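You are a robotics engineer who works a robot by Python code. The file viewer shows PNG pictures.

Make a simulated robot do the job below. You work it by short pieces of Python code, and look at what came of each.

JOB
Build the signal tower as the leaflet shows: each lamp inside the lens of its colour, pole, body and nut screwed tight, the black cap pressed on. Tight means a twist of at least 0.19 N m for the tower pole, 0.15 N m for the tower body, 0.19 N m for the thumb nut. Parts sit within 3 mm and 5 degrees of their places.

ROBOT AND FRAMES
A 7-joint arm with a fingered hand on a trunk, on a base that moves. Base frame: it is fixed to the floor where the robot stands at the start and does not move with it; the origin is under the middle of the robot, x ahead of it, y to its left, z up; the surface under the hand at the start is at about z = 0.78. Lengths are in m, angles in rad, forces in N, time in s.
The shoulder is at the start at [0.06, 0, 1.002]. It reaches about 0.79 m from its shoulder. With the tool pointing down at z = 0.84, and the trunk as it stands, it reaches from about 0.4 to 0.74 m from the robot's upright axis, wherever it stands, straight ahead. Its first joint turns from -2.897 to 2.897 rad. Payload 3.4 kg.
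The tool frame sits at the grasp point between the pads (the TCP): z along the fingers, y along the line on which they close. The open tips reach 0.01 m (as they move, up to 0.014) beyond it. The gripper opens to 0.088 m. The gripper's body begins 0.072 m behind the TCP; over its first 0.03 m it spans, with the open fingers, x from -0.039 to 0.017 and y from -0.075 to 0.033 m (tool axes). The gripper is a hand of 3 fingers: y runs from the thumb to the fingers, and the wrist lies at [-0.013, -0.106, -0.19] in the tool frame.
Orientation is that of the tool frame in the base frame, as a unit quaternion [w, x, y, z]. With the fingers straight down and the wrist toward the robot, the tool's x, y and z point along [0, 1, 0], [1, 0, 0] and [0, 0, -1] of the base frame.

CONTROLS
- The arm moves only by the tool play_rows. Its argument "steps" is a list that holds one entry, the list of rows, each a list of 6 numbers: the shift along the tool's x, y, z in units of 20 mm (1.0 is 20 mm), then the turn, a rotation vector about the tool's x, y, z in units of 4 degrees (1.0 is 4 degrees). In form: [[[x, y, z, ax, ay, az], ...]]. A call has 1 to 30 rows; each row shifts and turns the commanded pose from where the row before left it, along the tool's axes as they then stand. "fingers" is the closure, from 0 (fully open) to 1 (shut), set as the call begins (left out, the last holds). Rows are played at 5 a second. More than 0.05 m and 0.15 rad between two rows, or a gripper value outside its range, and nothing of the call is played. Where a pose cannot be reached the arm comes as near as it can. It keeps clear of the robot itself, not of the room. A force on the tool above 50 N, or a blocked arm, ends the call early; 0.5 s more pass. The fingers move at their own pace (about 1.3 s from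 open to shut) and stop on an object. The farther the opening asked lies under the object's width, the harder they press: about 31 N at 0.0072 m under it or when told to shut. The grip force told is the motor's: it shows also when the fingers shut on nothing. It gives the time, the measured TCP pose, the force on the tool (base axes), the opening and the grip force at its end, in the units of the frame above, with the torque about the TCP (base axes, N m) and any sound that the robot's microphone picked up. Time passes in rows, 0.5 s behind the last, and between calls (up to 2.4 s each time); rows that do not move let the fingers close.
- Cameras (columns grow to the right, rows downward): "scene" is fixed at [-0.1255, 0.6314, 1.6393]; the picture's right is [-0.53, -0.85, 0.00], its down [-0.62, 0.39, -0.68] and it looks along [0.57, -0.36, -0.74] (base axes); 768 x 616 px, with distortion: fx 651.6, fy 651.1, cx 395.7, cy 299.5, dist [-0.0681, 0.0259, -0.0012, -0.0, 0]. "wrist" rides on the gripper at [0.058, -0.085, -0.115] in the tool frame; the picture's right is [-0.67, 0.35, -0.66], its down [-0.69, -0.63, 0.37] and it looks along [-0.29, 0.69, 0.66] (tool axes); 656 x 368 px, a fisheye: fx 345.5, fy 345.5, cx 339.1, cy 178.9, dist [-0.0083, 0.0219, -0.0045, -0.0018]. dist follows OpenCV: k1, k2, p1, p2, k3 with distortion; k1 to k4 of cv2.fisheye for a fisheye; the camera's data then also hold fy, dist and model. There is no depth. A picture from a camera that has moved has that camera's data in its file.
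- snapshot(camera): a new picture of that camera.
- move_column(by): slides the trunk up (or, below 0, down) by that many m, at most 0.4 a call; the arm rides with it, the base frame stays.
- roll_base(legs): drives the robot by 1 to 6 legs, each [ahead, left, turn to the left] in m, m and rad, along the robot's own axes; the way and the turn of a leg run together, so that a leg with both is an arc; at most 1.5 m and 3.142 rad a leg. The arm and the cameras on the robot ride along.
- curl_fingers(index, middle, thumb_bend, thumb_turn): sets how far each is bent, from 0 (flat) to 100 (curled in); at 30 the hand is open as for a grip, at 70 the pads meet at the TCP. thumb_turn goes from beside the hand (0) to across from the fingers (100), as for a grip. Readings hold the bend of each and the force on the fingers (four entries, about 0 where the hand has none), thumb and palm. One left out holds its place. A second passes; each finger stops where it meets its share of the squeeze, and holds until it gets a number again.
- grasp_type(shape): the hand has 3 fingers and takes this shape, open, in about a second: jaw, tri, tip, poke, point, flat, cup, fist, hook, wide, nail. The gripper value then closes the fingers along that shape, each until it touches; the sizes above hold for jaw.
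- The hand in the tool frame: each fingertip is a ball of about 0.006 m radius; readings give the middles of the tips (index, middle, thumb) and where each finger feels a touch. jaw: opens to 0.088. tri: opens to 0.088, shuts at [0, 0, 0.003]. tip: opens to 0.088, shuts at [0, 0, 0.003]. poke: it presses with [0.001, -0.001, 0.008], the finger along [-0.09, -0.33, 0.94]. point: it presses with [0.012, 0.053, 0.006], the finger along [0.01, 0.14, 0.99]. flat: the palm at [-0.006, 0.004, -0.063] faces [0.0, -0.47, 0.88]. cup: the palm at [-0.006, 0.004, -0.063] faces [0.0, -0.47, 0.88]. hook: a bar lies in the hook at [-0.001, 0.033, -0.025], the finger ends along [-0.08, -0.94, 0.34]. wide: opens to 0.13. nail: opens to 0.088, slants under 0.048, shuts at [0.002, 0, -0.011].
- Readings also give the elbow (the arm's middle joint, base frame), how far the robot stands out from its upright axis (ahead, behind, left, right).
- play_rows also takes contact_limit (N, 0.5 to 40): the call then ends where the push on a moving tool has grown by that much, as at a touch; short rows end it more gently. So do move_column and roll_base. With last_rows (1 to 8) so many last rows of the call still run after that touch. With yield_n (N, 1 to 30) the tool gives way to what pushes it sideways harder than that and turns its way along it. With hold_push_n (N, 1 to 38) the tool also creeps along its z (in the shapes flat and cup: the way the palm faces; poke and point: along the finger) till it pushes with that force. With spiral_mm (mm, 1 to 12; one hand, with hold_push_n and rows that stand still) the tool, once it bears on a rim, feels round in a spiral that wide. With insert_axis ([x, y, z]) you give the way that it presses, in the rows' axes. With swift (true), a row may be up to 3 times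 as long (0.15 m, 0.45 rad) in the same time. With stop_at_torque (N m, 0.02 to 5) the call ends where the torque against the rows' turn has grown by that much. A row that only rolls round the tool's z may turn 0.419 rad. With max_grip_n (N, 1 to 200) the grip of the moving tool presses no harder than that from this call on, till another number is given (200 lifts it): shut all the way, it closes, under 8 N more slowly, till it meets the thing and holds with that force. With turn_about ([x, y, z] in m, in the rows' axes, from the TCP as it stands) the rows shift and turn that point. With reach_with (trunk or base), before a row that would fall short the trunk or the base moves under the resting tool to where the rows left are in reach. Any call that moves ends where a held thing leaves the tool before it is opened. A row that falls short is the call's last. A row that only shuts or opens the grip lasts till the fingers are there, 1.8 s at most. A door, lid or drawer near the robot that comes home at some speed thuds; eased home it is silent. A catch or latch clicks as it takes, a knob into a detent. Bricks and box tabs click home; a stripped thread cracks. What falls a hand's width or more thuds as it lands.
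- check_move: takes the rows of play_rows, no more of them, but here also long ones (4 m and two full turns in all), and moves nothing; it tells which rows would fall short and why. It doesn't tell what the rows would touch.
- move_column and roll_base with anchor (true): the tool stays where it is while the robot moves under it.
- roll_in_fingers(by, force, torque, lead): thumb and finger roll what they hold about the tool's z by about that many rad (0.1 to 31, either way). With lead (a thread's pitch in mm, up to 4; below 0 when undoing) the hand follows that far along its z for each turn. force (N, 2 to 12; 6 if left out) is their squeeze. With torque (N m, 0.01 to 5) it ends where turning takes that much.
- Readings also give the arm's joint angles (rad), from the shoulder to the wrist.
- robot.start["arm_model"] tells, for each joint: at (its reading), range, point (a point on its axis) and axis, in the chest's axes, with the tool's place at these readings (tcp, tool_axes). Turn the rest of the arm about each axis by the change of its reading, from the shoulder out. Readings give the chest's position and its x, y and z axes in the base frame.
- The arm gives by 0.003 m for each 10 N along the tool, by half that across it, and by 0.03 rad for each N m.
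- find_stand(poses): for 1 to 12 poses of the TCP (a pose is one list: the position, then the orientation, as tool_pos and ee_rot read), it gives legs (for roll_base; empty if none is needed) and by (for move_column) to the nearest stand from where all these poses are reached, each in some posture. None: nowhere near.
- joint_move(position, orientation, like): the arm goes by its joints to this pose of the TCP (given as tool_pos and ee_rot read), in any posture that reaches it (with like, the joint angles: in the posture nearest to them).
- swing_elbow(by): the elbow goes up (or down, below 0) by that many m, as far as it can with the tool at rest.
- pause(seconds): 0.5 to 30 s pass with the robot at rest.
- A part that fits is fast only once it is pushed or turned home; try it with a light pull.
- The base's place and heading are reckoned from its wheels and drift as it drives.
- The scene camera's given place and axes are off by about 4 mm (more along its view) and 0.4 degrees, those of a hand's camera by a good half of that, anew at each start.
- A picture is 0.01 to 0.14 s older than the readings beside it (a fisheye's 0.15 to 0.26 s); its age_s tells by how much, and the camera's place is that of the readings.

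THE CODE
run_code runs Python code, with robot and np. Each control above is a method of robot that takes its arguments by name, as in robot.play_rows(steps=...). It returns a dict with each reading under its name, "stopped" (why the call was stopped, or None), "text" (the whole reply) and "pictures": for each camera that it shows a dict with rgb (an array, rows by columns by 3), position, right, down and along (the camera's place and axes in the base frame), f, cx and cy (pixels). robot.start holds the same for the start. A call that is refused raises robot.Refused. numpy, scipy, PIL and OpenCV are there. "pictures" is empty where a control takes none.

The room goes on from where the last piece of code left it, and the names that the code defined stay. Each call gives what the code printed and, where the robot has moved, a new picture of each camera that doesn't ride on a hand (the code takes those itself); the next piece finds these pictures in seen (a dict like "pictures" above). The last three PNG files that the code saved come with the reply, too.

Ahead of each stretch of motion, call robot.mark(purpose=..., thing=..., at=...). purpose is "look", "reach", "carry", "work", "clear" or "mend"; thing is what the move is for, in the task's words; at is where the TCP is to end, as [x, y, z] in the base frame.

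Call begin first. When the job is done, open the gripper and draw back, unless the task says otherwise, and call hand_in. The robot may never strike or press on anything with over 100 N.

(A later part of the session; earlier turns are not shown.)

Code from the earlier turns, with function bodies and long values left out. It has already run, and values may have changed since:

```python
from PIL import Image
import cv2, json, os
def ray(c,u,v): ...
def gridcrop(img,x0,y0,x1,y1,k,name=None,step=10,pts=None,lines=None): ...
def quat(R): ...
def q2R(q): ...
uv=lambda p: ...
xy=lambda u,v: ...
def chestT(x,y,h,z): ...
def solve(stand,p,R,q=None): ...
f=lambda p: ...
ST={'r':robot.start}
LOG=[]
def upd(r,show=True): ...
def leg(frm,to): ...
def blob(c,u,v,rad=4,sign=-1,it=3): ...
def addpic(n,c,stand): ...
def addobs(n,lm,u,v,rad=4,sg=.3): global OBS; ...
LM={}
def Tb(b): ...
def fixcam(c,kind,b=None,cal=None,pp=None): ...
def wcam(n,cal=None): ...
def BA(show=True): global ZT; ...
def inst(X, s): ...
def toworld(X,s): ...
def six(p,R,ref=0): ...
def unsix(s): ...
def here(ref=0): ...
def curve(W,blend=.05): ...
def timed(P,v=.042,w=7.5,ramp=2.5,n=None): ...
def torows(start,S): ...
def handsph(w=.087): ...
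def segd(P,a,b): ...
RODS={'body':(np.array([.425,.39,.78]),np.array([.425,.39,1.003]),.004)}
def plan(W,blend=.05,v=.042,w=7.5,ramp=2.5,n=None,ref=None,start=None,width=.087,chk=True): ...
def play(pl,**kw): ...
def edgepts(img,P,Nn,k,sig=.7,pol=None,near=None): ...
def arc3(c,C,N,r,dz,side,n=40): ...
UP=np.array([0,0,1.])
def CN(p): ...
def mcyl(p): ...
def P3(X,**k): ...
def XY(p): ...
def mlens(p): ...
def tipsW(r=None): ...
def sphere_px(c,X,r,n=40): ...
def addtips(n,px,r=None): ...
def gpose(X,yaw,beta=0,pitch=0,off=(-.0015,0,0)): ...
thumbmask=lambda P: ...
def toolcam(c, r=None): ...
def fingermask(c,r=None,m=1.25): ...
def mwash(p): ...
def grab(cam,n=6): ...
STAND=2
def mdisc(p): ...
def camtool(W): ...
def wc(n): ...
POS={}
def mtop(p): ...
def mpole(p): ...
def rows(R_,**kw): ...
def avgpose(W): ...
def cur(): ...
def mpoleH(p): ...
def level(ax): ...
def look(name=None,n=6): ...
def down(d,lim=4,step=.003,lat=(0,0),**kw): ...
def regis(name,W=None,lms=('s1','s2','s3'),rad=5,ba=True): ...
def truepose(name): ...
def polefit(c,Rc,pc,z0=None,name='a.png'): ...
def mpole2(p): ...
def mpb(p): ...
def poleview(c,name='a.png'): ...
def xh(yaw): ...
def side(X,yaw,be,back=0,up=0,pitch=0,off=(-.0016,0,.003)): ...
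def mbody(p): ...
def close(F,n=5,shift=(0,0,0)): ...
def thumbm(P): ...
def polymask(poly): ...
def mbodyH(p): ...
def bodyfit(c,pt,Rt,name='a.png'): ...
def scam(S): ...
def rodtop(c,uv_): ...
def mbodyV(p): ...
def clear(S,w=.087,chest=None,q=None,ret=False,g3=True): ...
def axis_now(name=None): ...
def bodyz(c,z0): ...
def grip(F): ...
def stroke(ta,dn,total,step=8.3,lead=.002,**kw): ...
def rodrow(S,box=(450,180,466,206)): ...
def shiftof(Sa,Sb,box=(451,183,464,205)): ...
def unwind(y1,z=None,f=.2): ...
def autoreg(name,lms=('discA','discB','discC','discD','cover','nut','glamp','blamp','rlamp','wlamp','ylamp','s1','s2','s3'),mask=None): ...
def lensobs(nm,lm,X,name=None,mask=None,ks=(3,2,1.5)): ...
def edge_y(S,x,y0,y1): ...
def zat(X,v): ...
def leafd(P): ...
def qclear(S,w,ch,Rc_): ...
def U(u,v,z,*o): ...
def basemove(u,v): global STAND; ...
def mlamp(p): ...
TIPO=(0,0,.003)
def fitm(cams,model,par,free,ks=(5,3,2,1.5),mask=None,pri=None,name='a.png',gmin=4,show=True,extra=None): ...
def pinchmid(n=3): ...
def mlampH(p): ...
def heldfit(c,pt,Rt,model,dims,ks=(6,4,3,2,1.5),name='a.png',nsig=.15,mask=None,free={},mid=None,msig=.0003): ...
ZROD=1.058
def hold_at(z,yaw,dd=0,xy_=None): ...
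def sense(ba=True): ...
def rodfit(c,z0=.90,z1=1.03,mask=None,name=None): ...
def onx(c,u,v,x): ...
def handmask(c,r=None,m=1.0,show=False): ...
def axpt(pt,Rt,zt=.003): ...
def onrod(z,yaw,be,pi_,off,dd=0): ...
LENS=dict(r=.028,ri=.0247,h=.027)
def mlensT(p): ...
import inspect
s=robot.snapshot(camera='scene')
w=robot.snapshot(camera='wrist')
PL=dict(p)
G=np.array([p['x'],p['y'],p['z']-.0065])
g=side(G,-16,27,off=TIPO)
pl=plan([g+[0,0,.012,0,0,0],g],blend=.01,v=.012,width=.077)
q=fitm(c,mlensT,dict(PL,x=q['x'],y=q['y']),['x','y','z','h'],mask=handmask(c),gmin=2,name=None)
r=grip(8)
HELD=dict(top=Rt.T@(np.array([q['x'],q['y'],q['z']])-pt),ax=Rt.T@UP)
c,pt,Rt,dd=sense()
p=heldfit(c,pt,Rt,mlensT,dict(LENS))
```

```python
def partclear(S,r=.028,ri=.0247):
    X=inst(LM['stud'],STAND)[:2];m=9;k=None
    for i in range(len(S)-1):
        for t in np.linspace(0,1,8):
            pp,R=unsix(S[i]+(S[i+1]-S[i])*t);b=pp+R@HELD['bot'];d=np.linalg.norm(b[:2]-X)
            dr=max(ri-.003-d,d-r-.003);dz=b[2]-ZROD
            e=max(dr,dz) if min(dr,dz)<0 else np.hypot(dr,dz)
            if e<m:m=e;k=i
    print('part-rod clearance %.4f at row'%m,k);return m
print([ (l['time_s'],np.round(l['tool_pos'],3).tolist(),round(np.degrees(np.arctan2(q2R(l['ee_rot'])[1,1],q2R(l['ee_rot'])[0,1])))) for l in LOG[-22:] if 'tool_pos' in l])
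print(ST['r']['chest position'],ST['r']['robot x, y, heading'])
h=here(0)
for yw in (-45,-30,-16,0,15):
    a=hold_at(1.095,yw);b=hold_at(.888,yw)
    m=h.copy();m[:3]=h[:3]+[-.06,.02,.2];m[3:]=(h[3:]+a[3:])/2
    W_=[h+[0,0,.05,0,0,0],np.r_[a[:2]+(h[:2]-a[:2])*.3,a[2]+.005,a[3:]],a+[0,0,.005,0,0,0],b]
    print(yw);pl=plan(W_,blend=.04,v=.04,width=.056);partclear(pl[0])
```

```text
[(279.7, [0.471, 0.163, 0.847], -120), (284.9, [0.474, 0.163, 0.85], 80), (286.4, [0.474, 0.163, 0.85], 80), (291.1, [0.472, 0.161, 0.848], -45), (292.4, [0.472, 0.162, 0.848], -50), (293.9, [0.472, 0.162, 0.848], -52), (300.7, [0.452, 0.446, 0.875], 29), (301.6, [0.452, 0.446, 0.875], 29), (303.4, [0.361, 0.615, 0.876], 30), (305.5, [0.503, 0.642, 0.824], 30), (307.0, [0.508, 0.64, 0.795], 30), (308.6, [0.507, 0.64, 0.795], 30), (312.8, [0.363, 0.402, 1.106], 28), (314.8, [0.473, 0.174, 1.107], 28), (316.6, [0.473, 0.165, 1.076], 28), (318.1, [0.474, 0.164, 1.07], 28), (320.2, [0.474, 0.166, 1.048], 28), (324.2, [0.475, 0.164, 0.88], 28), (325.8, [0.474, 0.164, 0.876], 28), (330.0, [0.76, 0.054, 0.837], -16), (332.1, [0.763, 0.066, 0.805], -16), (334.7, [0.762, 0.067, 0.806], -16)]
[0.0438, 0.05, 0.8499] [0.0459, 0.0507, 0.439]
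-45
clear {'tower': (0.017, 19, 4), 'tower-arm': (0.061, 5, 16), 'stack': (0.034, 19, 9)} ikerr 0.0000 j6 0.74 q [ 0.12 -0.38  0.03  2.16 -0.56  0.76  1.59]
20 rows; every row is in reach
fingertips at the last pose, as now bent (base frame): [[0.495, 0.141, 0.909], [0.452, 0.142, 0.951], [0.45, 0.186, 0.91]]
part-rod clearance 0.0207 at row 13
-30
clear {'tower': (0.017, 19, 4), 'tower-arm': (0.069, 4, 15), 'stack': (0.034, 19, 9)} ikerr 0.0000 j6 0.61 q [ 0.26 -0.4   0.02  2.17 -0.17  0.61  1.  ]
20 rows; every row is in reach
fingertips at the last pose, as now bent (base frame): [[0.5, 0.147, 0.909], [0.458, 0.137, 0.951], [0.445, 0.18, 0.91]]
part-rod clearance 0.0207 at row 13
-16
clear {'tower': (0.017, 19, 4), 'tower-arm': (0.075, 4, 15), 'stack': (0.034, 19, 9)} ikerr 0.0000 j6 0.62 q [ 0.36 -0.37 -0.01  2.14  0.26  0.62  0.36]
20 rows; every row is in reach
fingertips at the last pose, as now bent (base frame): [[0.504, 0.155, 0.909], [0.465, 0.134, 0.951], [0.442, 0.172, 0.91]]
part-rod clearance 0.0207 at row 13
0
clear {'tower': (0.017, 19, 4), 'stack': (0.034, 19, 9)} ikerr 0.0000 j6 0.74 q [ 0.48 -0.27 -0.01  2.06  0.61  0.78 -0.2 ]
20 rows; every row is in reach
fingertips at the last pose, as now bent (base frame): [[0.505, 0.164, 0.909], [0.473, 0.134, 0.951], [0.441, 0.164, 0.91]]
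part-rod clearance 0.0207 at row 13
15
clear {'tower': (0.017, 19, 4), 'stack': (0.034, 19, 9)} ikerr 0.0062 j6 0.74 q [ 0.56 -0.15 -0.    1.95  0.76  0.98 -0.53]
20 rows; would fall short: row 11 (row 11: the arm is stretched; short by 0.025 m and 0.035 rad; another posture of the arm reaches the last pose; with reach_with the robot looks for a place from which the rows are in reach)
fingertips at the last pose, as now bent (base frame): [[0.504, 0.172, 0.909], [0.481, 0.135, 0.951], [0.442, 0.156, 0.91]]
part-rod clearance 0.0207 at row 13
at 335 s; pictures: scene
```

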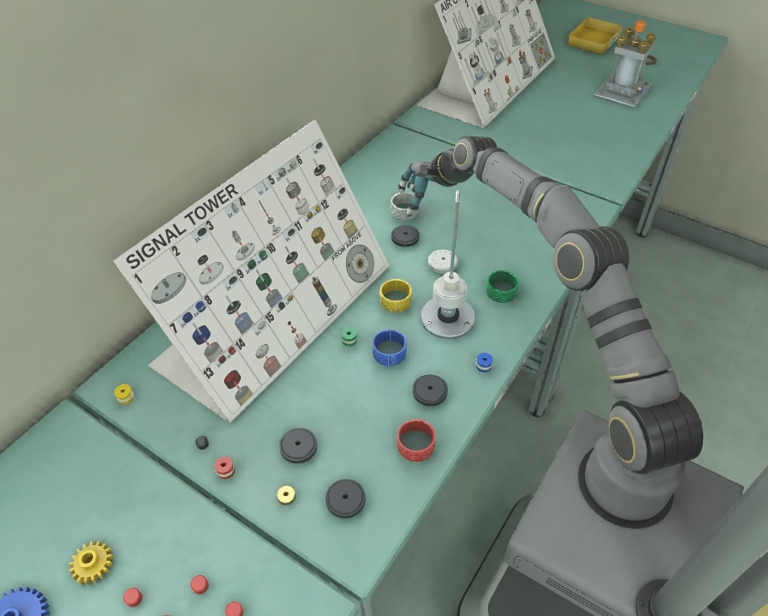

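```python
yw=-16
a=hold_at(1.095,yw);b=hold_at(.873,yw);h=here(0)
W_=[h+[0,0,.05,0,0,0],np.r_[a[:2]+(h[:2]-a[:2])*.3,a[2]+.005,a[3:]],a+[0,0,.005,0,0,0],b]
pl=plan(W_,blend=.04,v=.034,ramp=3,width=.056);partclear(pl[0])
robot.mark(purpose='carry',thing='clear lens',at=[float(x) for x in hold_at(.857,yw)[:3]])
r=play(pl)
c,pt,Rt,dd=sense()
p=heldfit(c,pt,Rt,mlensT,dict(LENS))
Image.fromarray(cv2.resize(c['rgb'],None,fx=2,fy=2,interpolation=cv2.INTER_CUBIC)).save('b.png')
```

```text
clear {'tower': (0.017, 23, 4), 'tower-arm': (0.075, 5, 15), 'stack': (0.021, 23, 9)} ikerr 0.0000 j6 0.57 q [ 0.35 -0.36 -0.02  2.19  0.28  0.57  0.34]
24 rows; every row is in reach
fingertips at the last pose, as now bent (base frame): [[0.503, 0.155, 0.894], [0.465, 0.134, 0.936], [0.442, 0.172, 0.895]]
part-rod clearance 0.0210 at row 15
t 340.8 p [0.4769, 0.1613, 0.8971] yaw -16.0 up [ 0.471 -0.017 -0.882] F [-0.1, -0.1, 1.1] M [0.0, -0.01, 0.07] w 0.0515 8.0 stop None
  err [ 0.0015  0.0016 -0.0005 -0.0096 -0.0293  0.0761]
V46 ['discA', 'glamp', 's1'] dd [ 0.0011  0.0001  0.0003  0.0403  0.0348 -0.1104]
x=0.4735(0.0003) y=0.1637(0.0001) z=0.8997(0.0004) nx=0.0125(0.0060) ny=0.0040(0.0056) res px 0.21 n 108
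top [ 0.003  -0.003  -0.0015] bot [-0.0099 -0.0028  0.0222] level [28.5  0.4] mid [ 0.0003 -0.0029  0.0033] bottom world [0.4732 0.1636 0.8727]
at 341 s; pictures: scene, a.png, b.png
```

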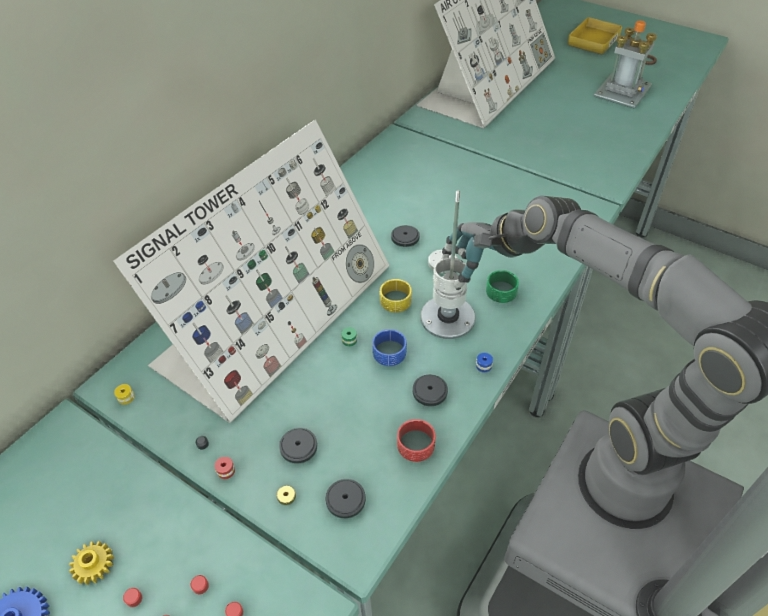

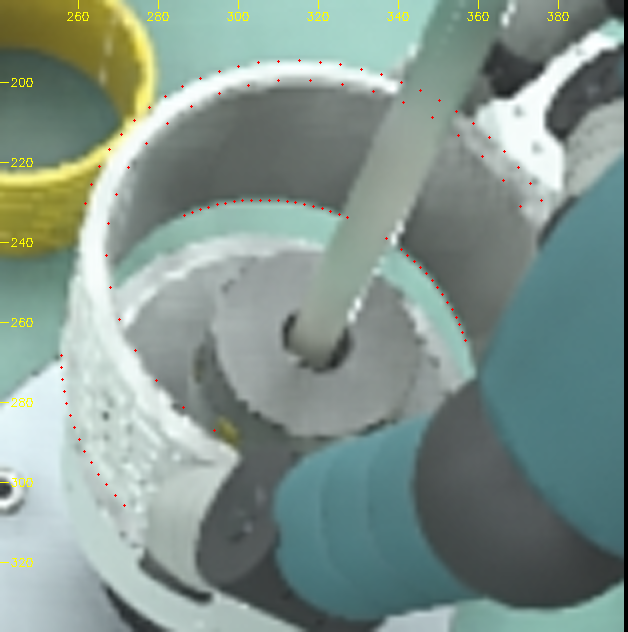

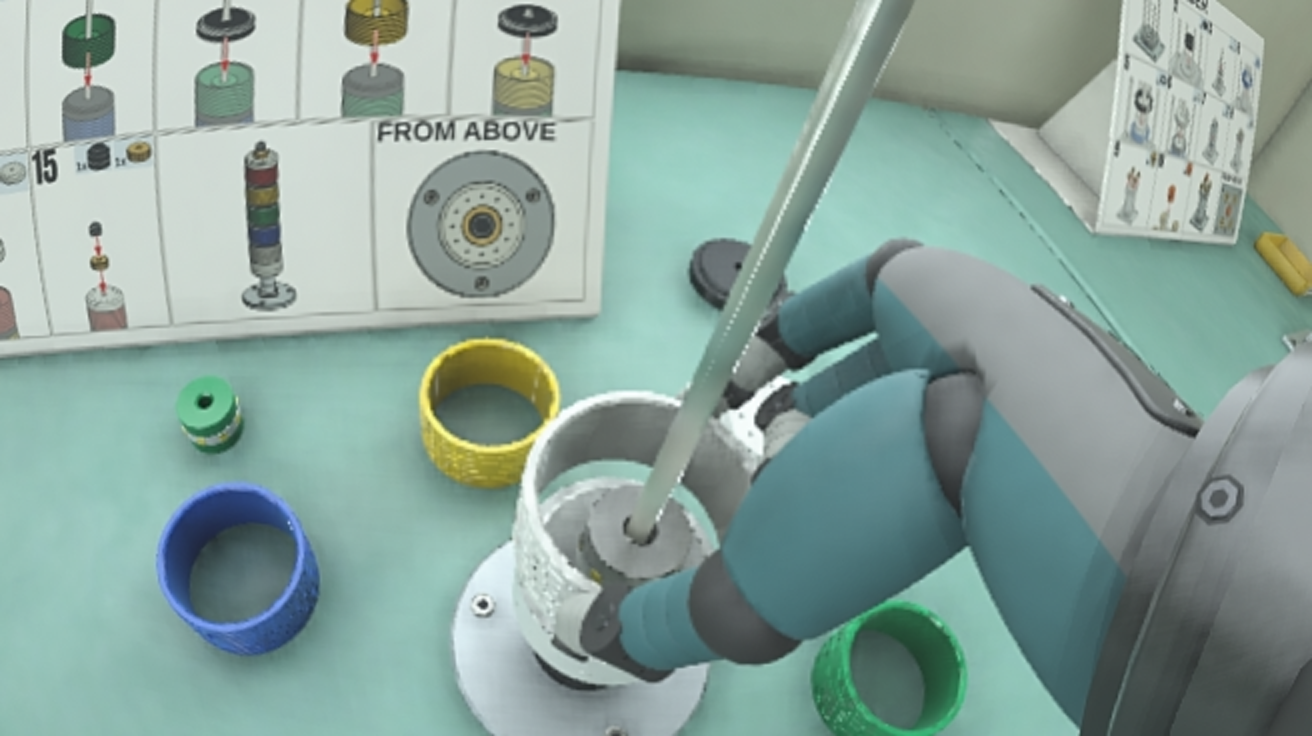

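```python
X=inst(LM['stud'],STAND);print(X)
print('rod',rodfit(c,.885,.96,name=None))
hm=handmask(c)
m=lambda p:[(CN(p)[0],UP,.028,0,(140,215)),('line',np.r_[p['x'],p['y'],.884],np.r_[p['x'],p['y'],.95],.003,1),('line',np.r_[p['x'],p['y'],.884],np.r_[p['x'],p['y'],.95],.003,-1)]
q=fitm(c,m,P3([X[0],X[1],.857]),['x','y'],ks=(3,2,1.5),mask=hm,gmin=2,name='a.png')
q2=fitm(c,lambda p:[(CN(p)[0],UP,.0128,0,'all'),(CN(p)[0],UP,p['rh'],0,(-100,100))],P3([X[0],X[1],.8796],rh=.004),['x','y','rh'],ks=(3,2,1.5),mask=hm,gmin=2,name='b.png')
q2=fitm(c,lambda p:[(CN(p)[0],UP,.0128,0,'all'),(CN(p)[0],UP,p['rh'],0,(-100,100))],q2,['x','y','z','rh'],ks=(2,1.5),mask=hm,gmin=2,name=None)
```

```text
[0.4732 0.1621 0.8065]
a=-0.0002(0.0002) b=-0.0001(0.0001) res px 0.30 n 42
rod [-0.     -0.0001 -0.    ]
x=0.4736(0.0002) y=0.1619(0.0001) res px 0.28 n 73
x=0.4744(0.0001) y=0.1612(0.0001) rh=0.0044(0.0001) res px 0.21 n 77
x=0.4747(0.0006) y=0.1611(0.0002) z=0.8788(0.0013) rh=0.0044(0.0001) res px 0.19 n 77
at 341 s; pictures: a.png, b.png
```

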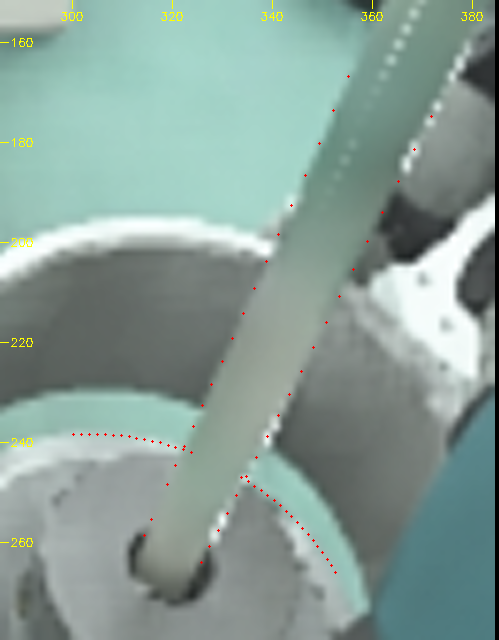

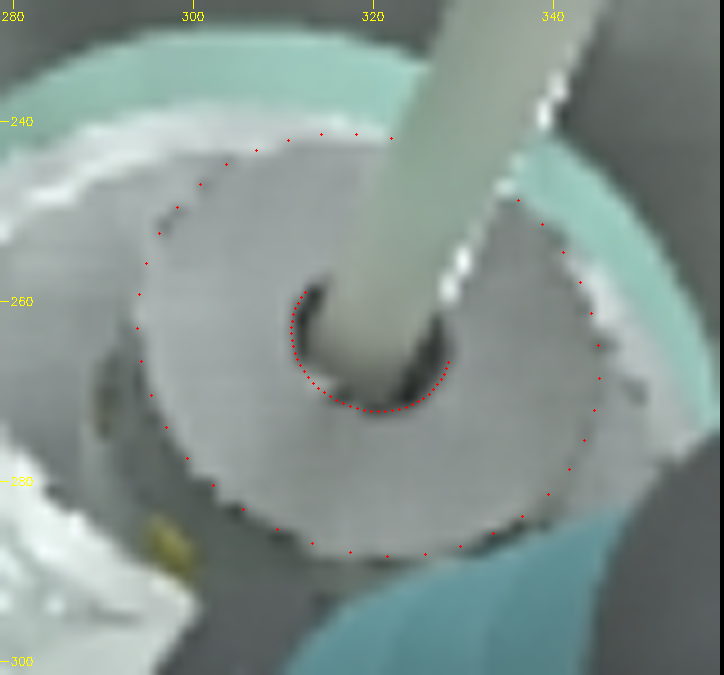

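```python
z0=here(0)[2]
r=down(.019,lim=3.5,lat=(.0002,-.0016))
c,pt,Rt,dd=sense()
p=heldfit(c,pt,Rt,mlensT,dict(LENS))
print('sank',z0-here(0)[2]);print(r['text'][:300])
Image.fromarray(cv2.resize(c['rgb'],None,fx=2,fy=2,interpolation=cv2.INTER_CUBIC)).save('b.png')
```

```text
t 343.1 p [0.4747, 0.1599, 0.8827] yaw -16.0 up [ 0.471 -0.017 -0.882] F [-0.6, 0.7, 2.5] M [0.0, -0.05, -0.01] w 0.0515 8.3 stop stopped in row 8: the force on the tool changed by as much as was asked; the commanded pose now lies on the row's line, as far along as the tool got
  err [-0.0024  0.0003  0.0045  0.0439  0.0311  0.0554]
V47 ['glamp', 's1'] dd [-0.0004  0.0003 -0.0001  0.024   0.0174  0.0418]
x=0.4729(0.0002) y=0.1623(0.0001) z=0.8855(0.0003) nx=-0.0269(0.0059) ny=0.0159(0.0062) res px 0.23 n 106
top [ 0.0031 -0.0033 -0.0016] bot [-0.0097 -0.002   0.0221] level [28.5  2.6] mid [ 0.0004 -0.003   0.0032] bottom world [0.4737 0.1618 0.8585]
sank 0.01474008616390321
time_s: 343.1
tool_pos: [0.4747, 0.1599, 0.8827]
ee_rot: [-0.153, 0.776, 0.582, 0.189]
contact_force: [-0.6, 0.7, 2.5]
moment: [0.0, -0.05, -0.01]
grip_width: 0.0515
grip_force: 8.3
shape: tip
bend: [49.0, 100.0, 44.0, 99.0]
finger forces: [7.2, 0.1, 0.0, 0.1, 7.3, 0.0]
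fingertips: [[0.0004, 0.0275,
at 343 s; pictures: scene, a.png, b.png
```

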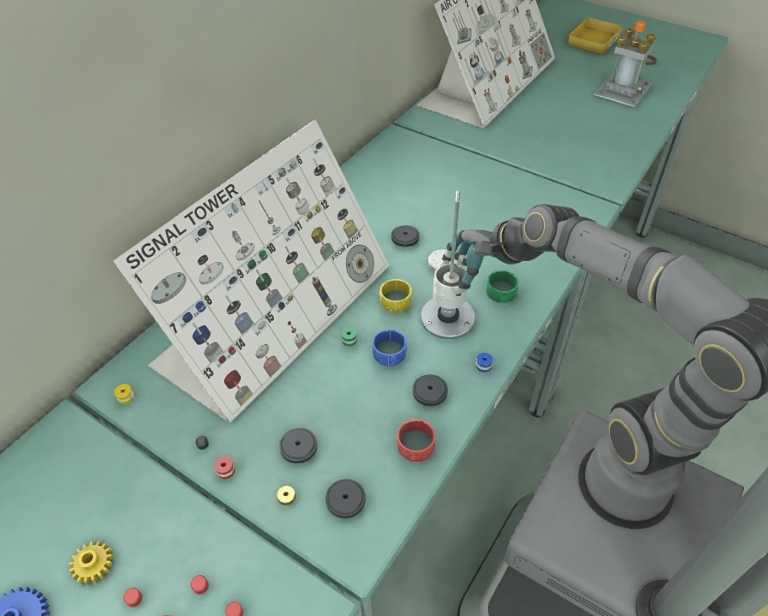

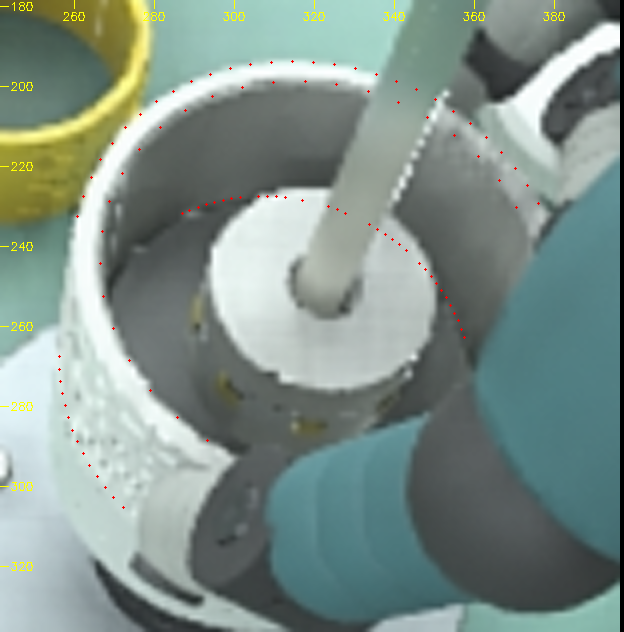

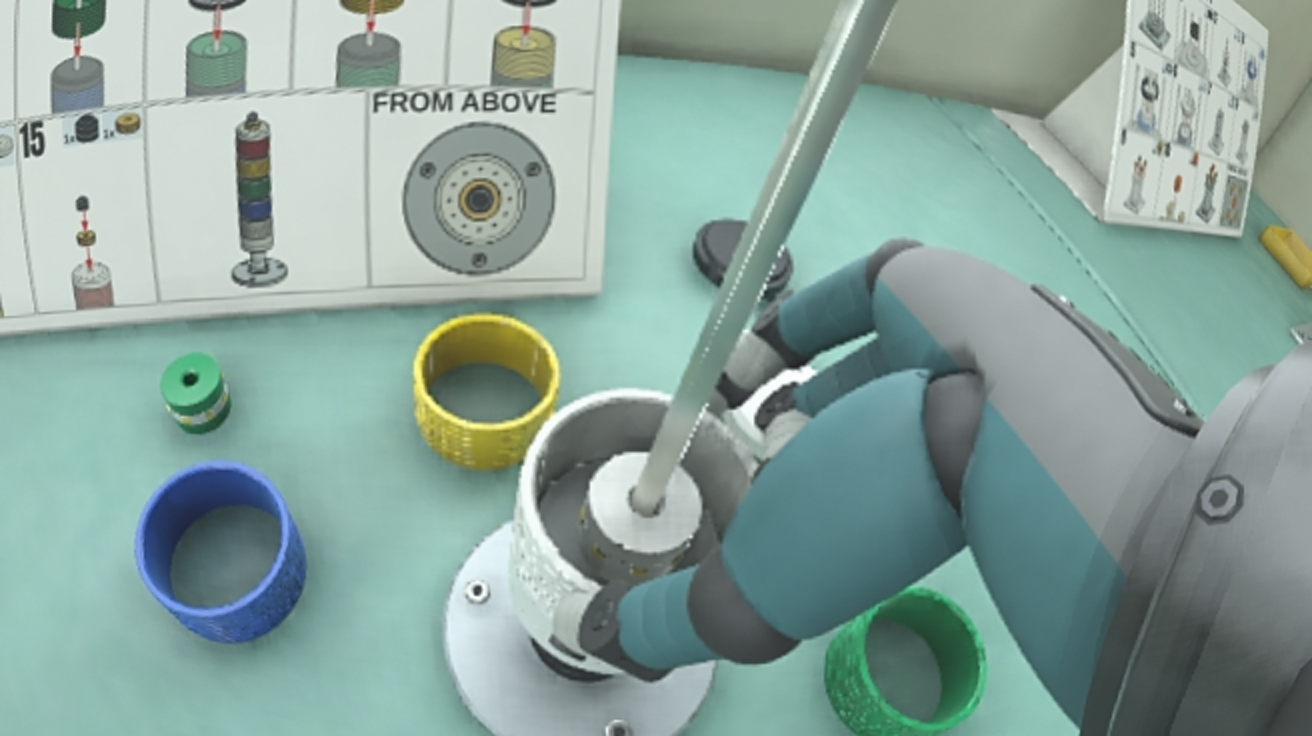

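```python
hm=handmask(c)
rodm=polymask([(312,262),(335,262),(362,195),(450,0),(410,0),(335,195)])
mk=lambda P:hm(P)|rodm(P)
mr=lambda p:[(CN(p)[0],CN(p)[1]/np.linalg.norm(CN(p)[1]),.0276,0,(120,260)),(CN(p)[0],CN(p)[1]/np.linalg.norm(CN(p)[1]),.0247,0,'all')]
q=fitm(c,mr,P3([.4732,.162,.885],nx=0.,ny=0.),['x','y','z'],ks=(3,2,1.5),mask=mk,gmin=2,name='a.png')
q=fitm(c,mr,q,['x','y','z','nx','ny'],ks=(2,1.5),mask=mk,gmin=2,name=None)
print('rod',rodfit(c,.89,.96,name=None))
gridcrop(c['rgb'],240,180,400,360,6,'b.png',step=20)
S_=grab('scene',6);gridcrop(S_['rgb'],415,250,490,345,10,'c.png',step=20);
```

```text
x=0.4719(0.0005) y=0.1623(0.0001) z=0.8873(0.0006) res px 0.20 n 51
x=0.4723(0.0014) y=0.1623(0.0002) z=0.8866(0.0019) nx=-0.0104(0.0185) ny=0.0056(0.0285) res px 0.18 n 51
a=-0.0003(0.0001) b=-0.0002(0.0001) res px 0.17 n 42
rod [-0.     -0.0002 -0.    ]
at 343 s; pictures: a.png, b.png, c.png
```

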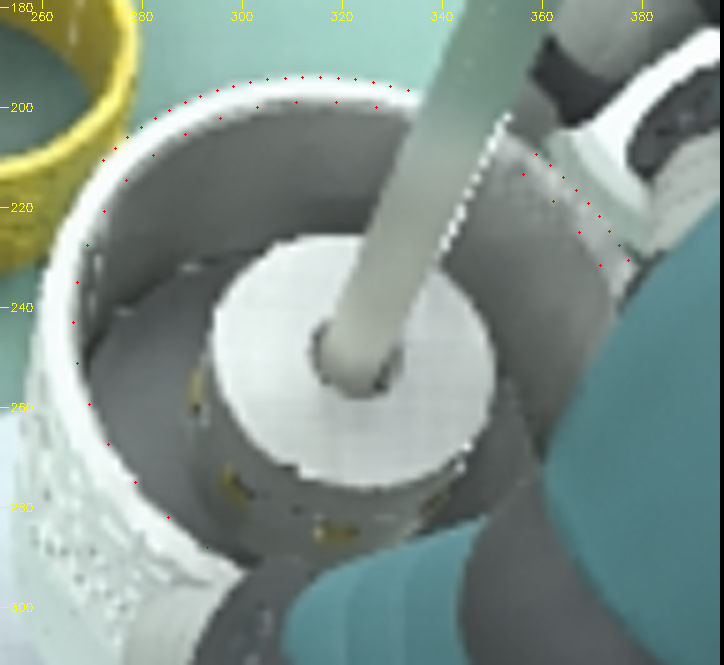

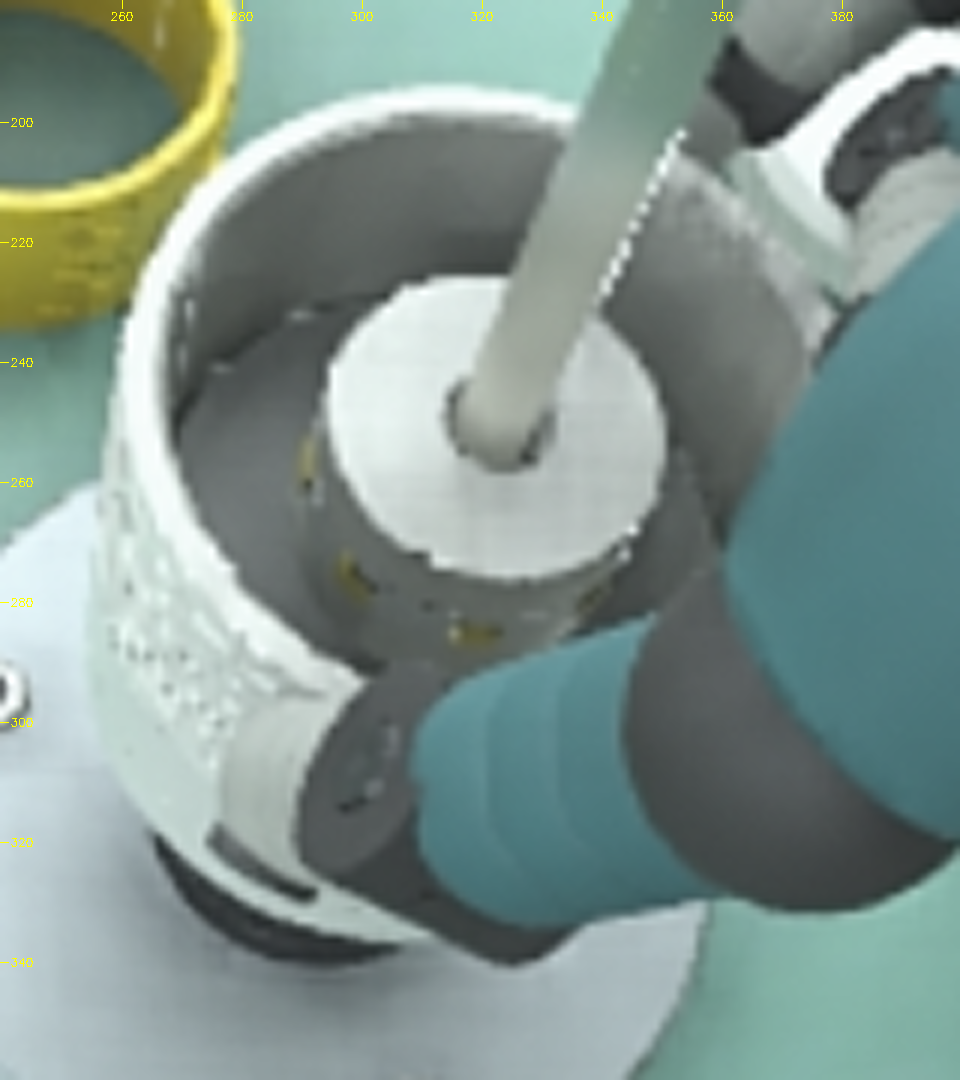

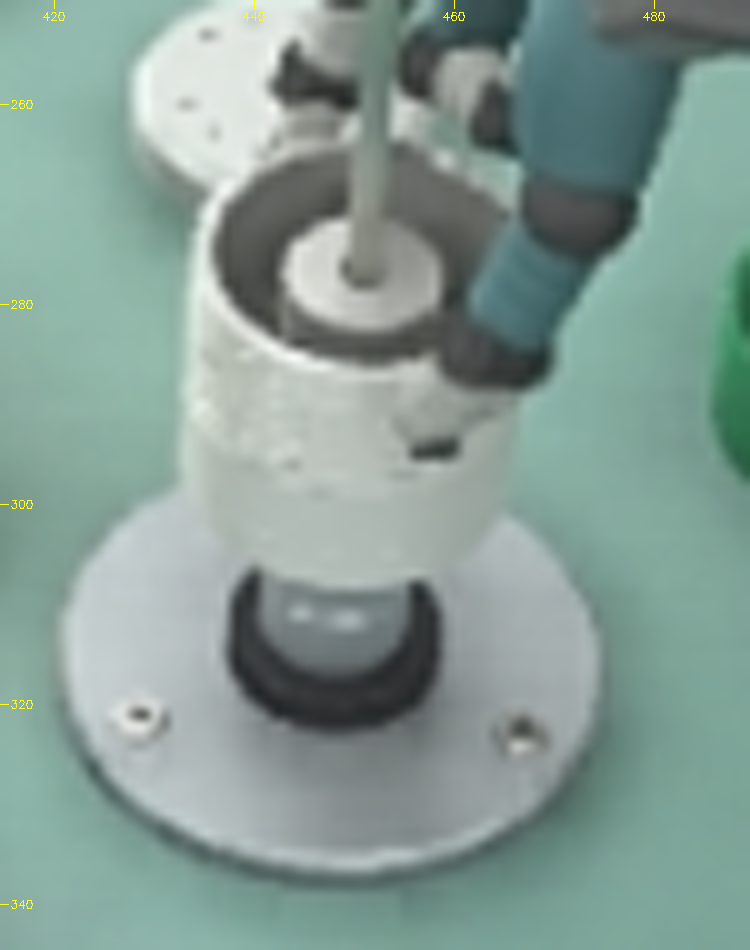

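```python
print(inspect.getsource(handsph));print(POS.keys());print({k:np.round(inst(v,STAND),4).tolist() for k,v in POS.items()});print({k:np.round(inst(v,STAND),4).tolist() for k,v in LM.items()})
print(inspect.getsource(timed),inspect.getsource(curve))
```

```text
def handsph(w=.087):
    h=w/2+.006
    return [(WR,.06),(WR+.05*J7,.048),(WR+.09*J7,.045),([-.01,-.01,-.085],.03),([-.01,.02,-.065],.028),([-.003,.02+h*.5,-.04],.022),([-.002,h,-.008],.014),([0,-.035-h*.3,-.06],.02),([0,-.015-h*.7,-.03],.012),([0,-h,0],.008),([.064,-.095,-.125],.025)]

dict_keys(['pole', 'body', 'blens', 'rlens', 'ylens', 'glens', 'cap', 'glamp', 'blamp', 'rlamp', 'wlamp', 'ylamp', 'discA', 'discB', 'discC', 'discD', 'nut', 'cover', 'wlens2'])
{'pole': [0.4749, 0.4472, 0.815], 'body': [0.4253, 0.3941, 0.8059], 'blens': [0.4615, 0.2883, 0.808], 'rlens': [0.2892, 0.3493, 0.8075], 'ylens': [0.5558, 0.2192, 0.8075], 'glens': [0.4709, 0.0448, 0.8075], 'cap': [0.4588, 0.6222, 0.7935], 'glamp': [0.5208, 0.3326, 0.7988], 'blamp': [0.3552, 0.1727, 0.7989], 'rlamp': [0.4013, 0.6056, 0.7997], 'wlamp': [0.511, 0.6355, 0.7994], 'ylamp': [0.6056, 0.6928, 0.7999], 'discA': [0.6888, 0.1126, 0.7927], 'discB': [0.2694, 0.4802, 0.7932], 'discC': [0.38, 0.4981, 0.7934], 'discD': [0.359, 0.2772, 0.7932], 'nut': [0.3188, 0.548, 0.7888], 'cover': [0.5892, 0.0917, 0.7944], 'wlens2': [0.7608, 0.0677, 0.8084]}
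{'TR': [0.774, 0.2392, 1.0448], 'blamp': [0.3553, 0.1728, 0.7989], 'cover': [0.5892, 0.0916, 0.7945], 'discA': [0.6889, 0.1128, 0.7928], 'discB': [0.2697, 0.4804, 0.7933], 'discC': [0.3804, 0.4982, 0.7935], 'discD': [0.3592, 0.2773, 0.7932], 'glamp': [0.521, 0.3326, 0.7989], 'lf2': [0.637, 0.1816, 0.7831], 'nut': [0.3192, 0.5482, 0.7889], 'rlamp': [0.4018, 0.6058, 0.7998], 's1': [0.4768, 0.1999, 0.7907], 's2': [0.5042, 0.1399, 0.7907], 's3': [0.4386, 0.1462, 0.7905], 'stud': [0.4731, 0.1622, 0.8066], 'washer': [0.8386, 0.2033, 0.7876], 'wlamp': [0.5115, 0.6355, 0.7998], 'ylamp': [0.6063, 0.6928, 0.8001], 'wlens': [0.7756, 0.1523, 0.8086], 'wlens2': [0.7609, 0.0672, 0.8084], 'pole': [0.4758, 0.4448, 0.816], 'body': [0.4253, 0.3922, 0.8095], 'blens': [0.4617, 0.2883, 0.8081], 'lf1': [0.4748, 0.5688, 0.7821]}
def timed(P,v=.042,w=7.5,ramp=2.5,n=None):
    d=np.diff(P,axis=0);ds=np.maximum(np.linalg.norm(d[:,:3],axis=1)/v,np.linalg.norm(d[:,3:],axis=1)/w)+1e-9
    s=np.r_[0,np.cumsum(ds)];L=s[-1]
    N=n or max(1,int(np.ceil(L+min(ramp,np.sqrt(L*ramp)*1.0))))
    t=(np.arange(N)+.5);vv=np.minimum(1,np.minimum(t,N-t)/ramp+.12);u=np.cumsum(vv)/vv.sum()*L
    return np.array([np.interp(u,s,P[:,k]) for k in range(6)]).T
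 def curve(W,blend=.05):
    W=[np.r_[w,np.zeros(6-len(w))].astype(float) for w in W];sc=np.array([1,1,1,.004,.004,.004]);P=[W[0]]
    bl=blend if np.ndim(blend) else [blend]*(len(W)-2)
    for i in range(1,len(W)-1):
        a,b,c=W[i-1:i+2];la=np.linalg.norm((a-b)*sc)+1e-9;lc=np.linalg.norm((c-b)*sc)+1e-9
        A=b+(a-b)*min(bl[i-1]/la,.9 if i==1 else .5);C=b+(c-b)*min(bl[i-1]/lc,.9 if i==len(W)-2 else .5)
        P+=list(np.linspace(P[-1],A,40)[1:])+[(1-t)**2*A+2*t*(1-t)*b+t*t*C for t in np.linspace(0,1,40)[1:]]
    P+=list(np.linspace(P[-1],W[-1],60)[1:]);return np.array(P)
at 343 s; pictures: none, as the robot has not moved
```

```python
RAD=dict(blens=.028,rlens=.028,ylens=.028,glens=.028,cap=.01,glamp=.013,blamp=.013,rlamp=.013,ylamp=.013,discA=.028,discB=.028,discC=.028,discD=.028,nut=.013,cover=.028)
TAKEN=set()
def tclear(S,w=.077,skip=(),held=None):
    out={};H=handsph(w)+[([-.012,.01,-.024],.012)]
    SS=[S[i]+(S[i+1]-S[i])*t for i in range(len(S)-1) for t in (0,.33,.67)]+[S[-1]]
    for j,s in enumerate(SS):
        pp,R=unsix(s);P=np.array([pp+R@np.array(a) for a,_ in H]);rad=np.array([b for _,b in H])
        for k,rr in RAD.items():
            if k in TAKEN or k in skip:continue
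            X=inst(POS[k],STAND);dr=np.maximum(np.linalg.norm(P[:,:2]-X[:2],axis=1)-rr,0);dz=np.maximum(P[:,2]-X[2],0);d=np.hypot(dr,dz)-rad
            dm=d.min();am=int(d.argmin())
            if held:
                b=pp+R@HELD['bot'];e=np.hypot(max(np.linalg.norm(b[:2]-X[:2])-rr-held,0),max(b[2]-X[2],0))
                if e<dm:dm,am=e,'held'
            if k not in out or dm<out[k][0]:out[k]=(round(float(dm),3),j//3,am)
    print('parts',{k:v for k,v in out.items() if v[0]<.05})
def setstack(z):
    X=toworld(np.array([inst(LM['stud'],STAND)]),STAND)[0];RODS['stack']=(np.r_[X[:2],.82],np.r_[X[:2],z-.012],.028);RODS['tower']=(np.r_[X[:2],z],np.r_[X[:2],ZROD],.003)
setstack(.885)
h=here(0);yw=-16
G=inst(POS['discA'],STAND);G[2]=.7878
g=side(G,yw,27,back=.008,up=.028,off=TIPO)
W_=[h+np.r_[-.055*xh(yw)+[0,0,.025],0,0,0],np.r_[g[:2]+[-.08,-.015],.885,g[3:]],g]
pl=plan(W_,blend=.035,v=.036,width=.077);tclear(pl[0],skip=['discA'])
print(np.round(pl[0],3))
```

```text
clear {'leaf': (0.064, 10, 9), 'tower': (0.017, 4, 10), 'tower-arm': (0.058, 10, 16), 'stack': (0.01, 0, 9)} ikerr 0.0000 j6 0.51 q [0.52 0.52 0.   1.42 0.5  0.51 0.01]
11 rows; every row is in reach
fingertips at the last pose, as now bent (base frame): [[0.714, 0.097, 0.816], [0.675, 0.076, 0.859], [0.653, 0.114, 0.816]]
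parts {'cover': (0.031, 9, 9)}
[[  0.472   0.151   0.887 -16.016  28.113   0.905]
 [  0.467   0.13    0.896 -16.016  28.108   0.901]
 [  0.482   0.105   0.904 -16.014  27.946   0.769]
 [  0.514   0.1     0.899 -16.01   27.701   0.57 ]
 [  0.546   0.096   0.894 -16.007  27.458   0.372]
 [  0.578   0.092   0.889 -16.003  27.216   0.176]
 [  0.609   0.091   0.879 -16.001  27.048   0.039]
 [  0.636   0.094   0.861 -16.     27.      0.   ]
 [  0.66    0.099   0.84  -16.     27.      0.   ]
 [  0.678   0.102   0.825 -16.     27.      0.   ]
 [  0.686   0.104   0.818 -16.     27.      0.   ]]
at 343 s; pictures: scene
```

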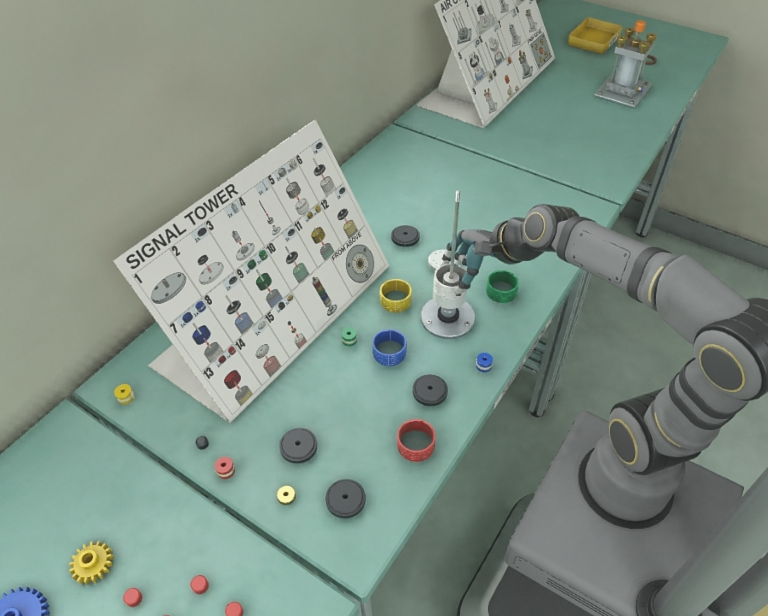

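```python
W_=[h+np.r_[-.08*xh(yw)+[0,0,.035],0,0,0],np.r_[g[:2]+[-.07,-.035],.885,g[3:]],g]
pl=plan(W_,blend=.035,v=.036,width=.077);tclear(pl[0],skip=['discA'])
robot.mark(purpose='clear',thing='clear lens',at=[float(x) for x in W_[0][:3]])
r=rows([[0]*6],fingers=.12)
robot.mark(purpose='reach',thing='black disc',at=[float(x) for x in side(G,yw,27,off=TIPO)[:3]])
pl=plan(W_,blend=.035,v=.036,width=.077,chk=False)
r=play(pl)
c,pt,Rt,dd=sense()
DISC=dict(r=.028,h=.0112,hs=.0033,rs=.024,rh=.004)
p=fitm(c,mdisc,P3(inst(POS['discA'],STAND),**DISC),['x','y','z'],mask=handmask(c),gmin=2)
Image.fromarray(cv2.resize(c['rgb'],None,fx=2,fy=2,interpolation=cv2.INTER_CUBIC)).save('b.png')
```

```text
clear {'leaf': (0.064, 11, 9), 'tower': (0.025, 0, 4), 'tower-arm': (0.058, 11, 16), 'stack': (0.01, 0, 9)} ikerr 0.0000 j6 0.51 q [0.52 0.52 0.   1.42 0.5  0.51 0.01]
12 rows; every row is in reach
fingertips at the last pose, as now bent (base frame): [[0.714, 0.097, 0.816], [0.675, 0.076, 0.859], [0.653, 0.115, 0.816]]
parts {'cover': (0.031, 10, 9)}
t 344.6 p [0.4747, 0.1597, 0.8823] yaw -16.0 up [ 0.471 -0.017 -0.882] F [-0.2, 0.3, 0.7] M [-0.04, 0.01, -0.01] w 0.0764 0.0 stop None
t 348.2 p [0.6858, 0.1031, 0.8197] yaw -16.3 up [ 0.455  0.003 -0.891] F [-0.5, -0.1, -0.1] M [0.0, -0.01, 0.01] w 0.0759 0.1 stop None
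  err [-0.0004 -0.0005  0.0012 -0.3476  0.0442 -0.1676]
V48 [] dd [ 0.  0.  0. -0. -0. -0.]
x=0.6885(0.0002) y=0.1124(0.0001) z=0.7936(0.0004) res px 0.21 n 139
at 348 s; pictures: scene, a.png, b.png
```

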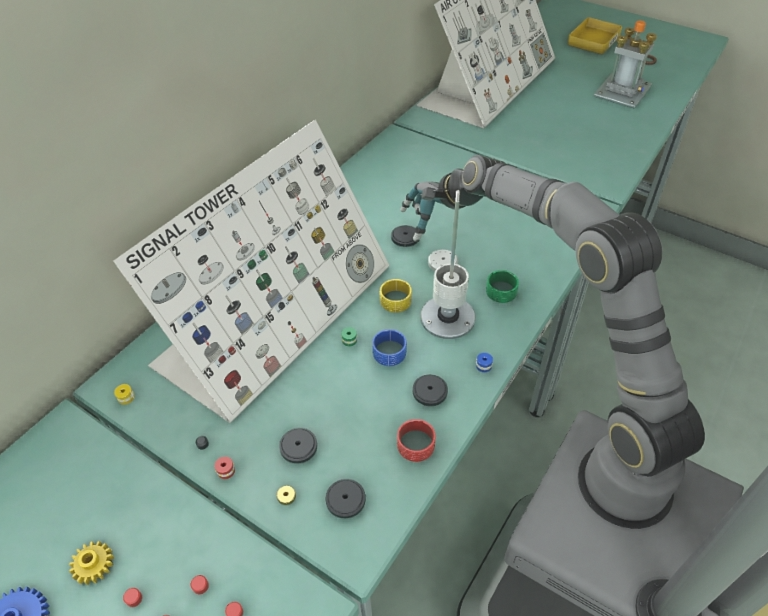

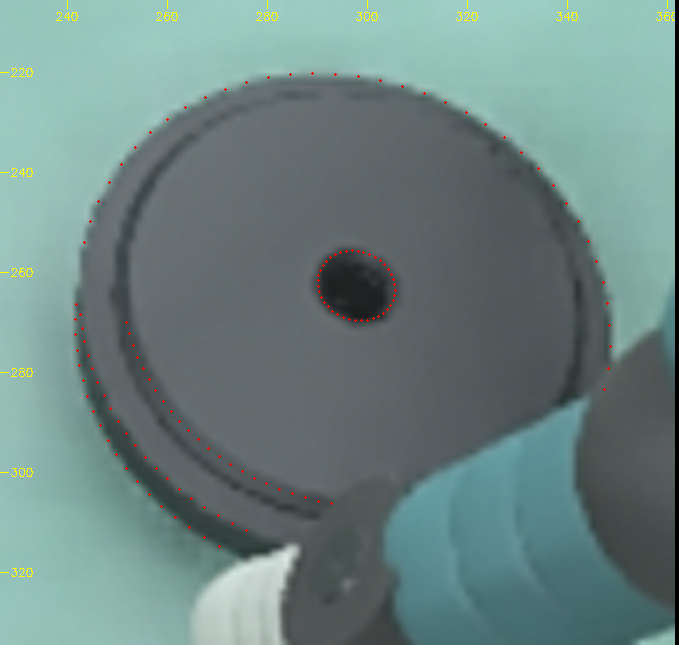

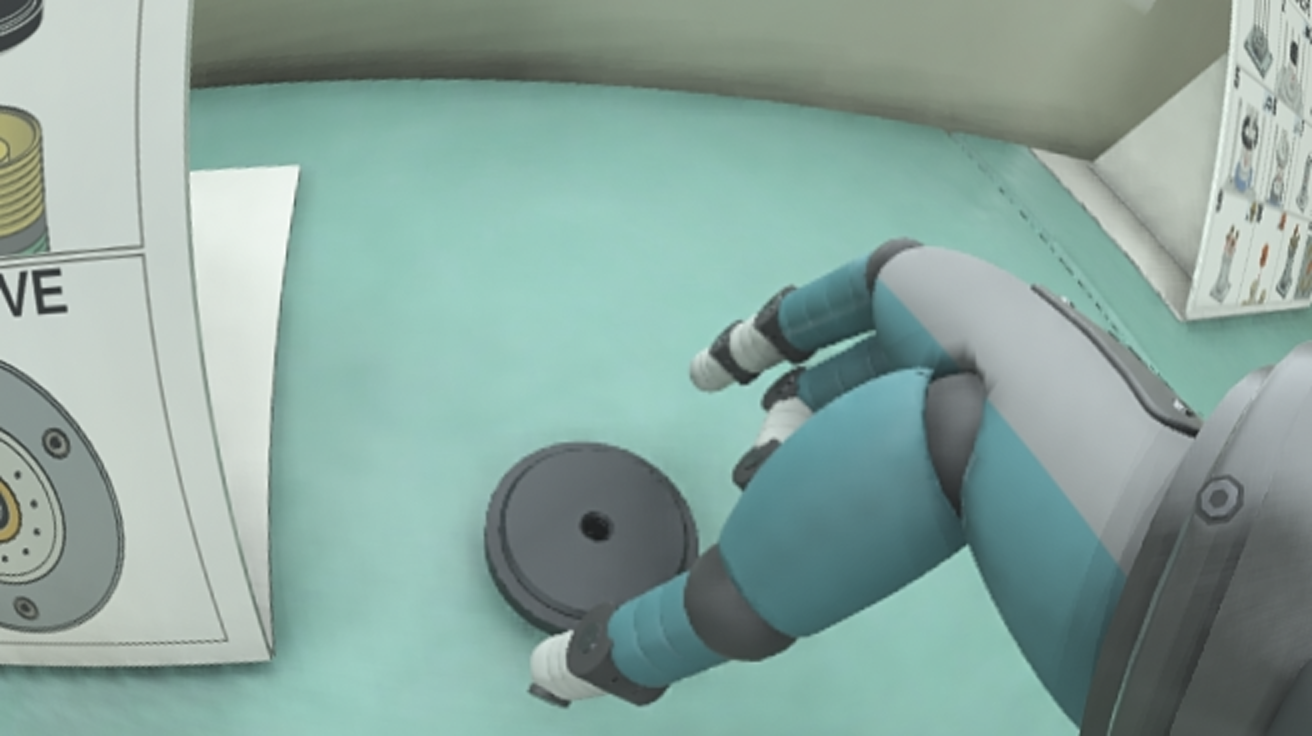

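```python
def mdisc2(p):
    C,N=CN(p);N=N/np.linalg.norm(N)
    return [(C,N,p['r']-.0002,-p['hs'],(75,285)),(C,N,p['r'],-p['h'],(-55,55)),(C,N,p['r']-.0002,-p['hs'],(-50,50)),(C,N,p['rs'],0,(-75,75)),(C,N,p['rh'],0,'all')]
q=fitm(c,mdisc2,dict(p,z=.793,h=.009,hs=.003,rs=.0233,rh=.0043),['x','y','h','hs','rs','rh','r'],ks=(2,1.5,1.2),mask=handmask(c),gmin=1.5)
g_=c['rgb'].astype(float);g_=np.clip((g_-30)*2.4,0,255).astype(np.uint8);gridcrop(g_,230,210,360,325,8,'b.png',step=20);
print(np.degrees(np.arcsin(-ray(c,297,262)[2]/np.linalg.norm(ray(c,297,262)))))
```

```text
x=0.6889(0.0001) y=0.1123(0.0001) h=0.0106(0.0005) hs=0.0035(0.0003) rs=0.0234(0.0001) rh=0.0042(0.0001) r=0.0284(0.0001) res px 0.10 n 140
61.18471206119511
at 348 s; pictures: a.png, b.png
```

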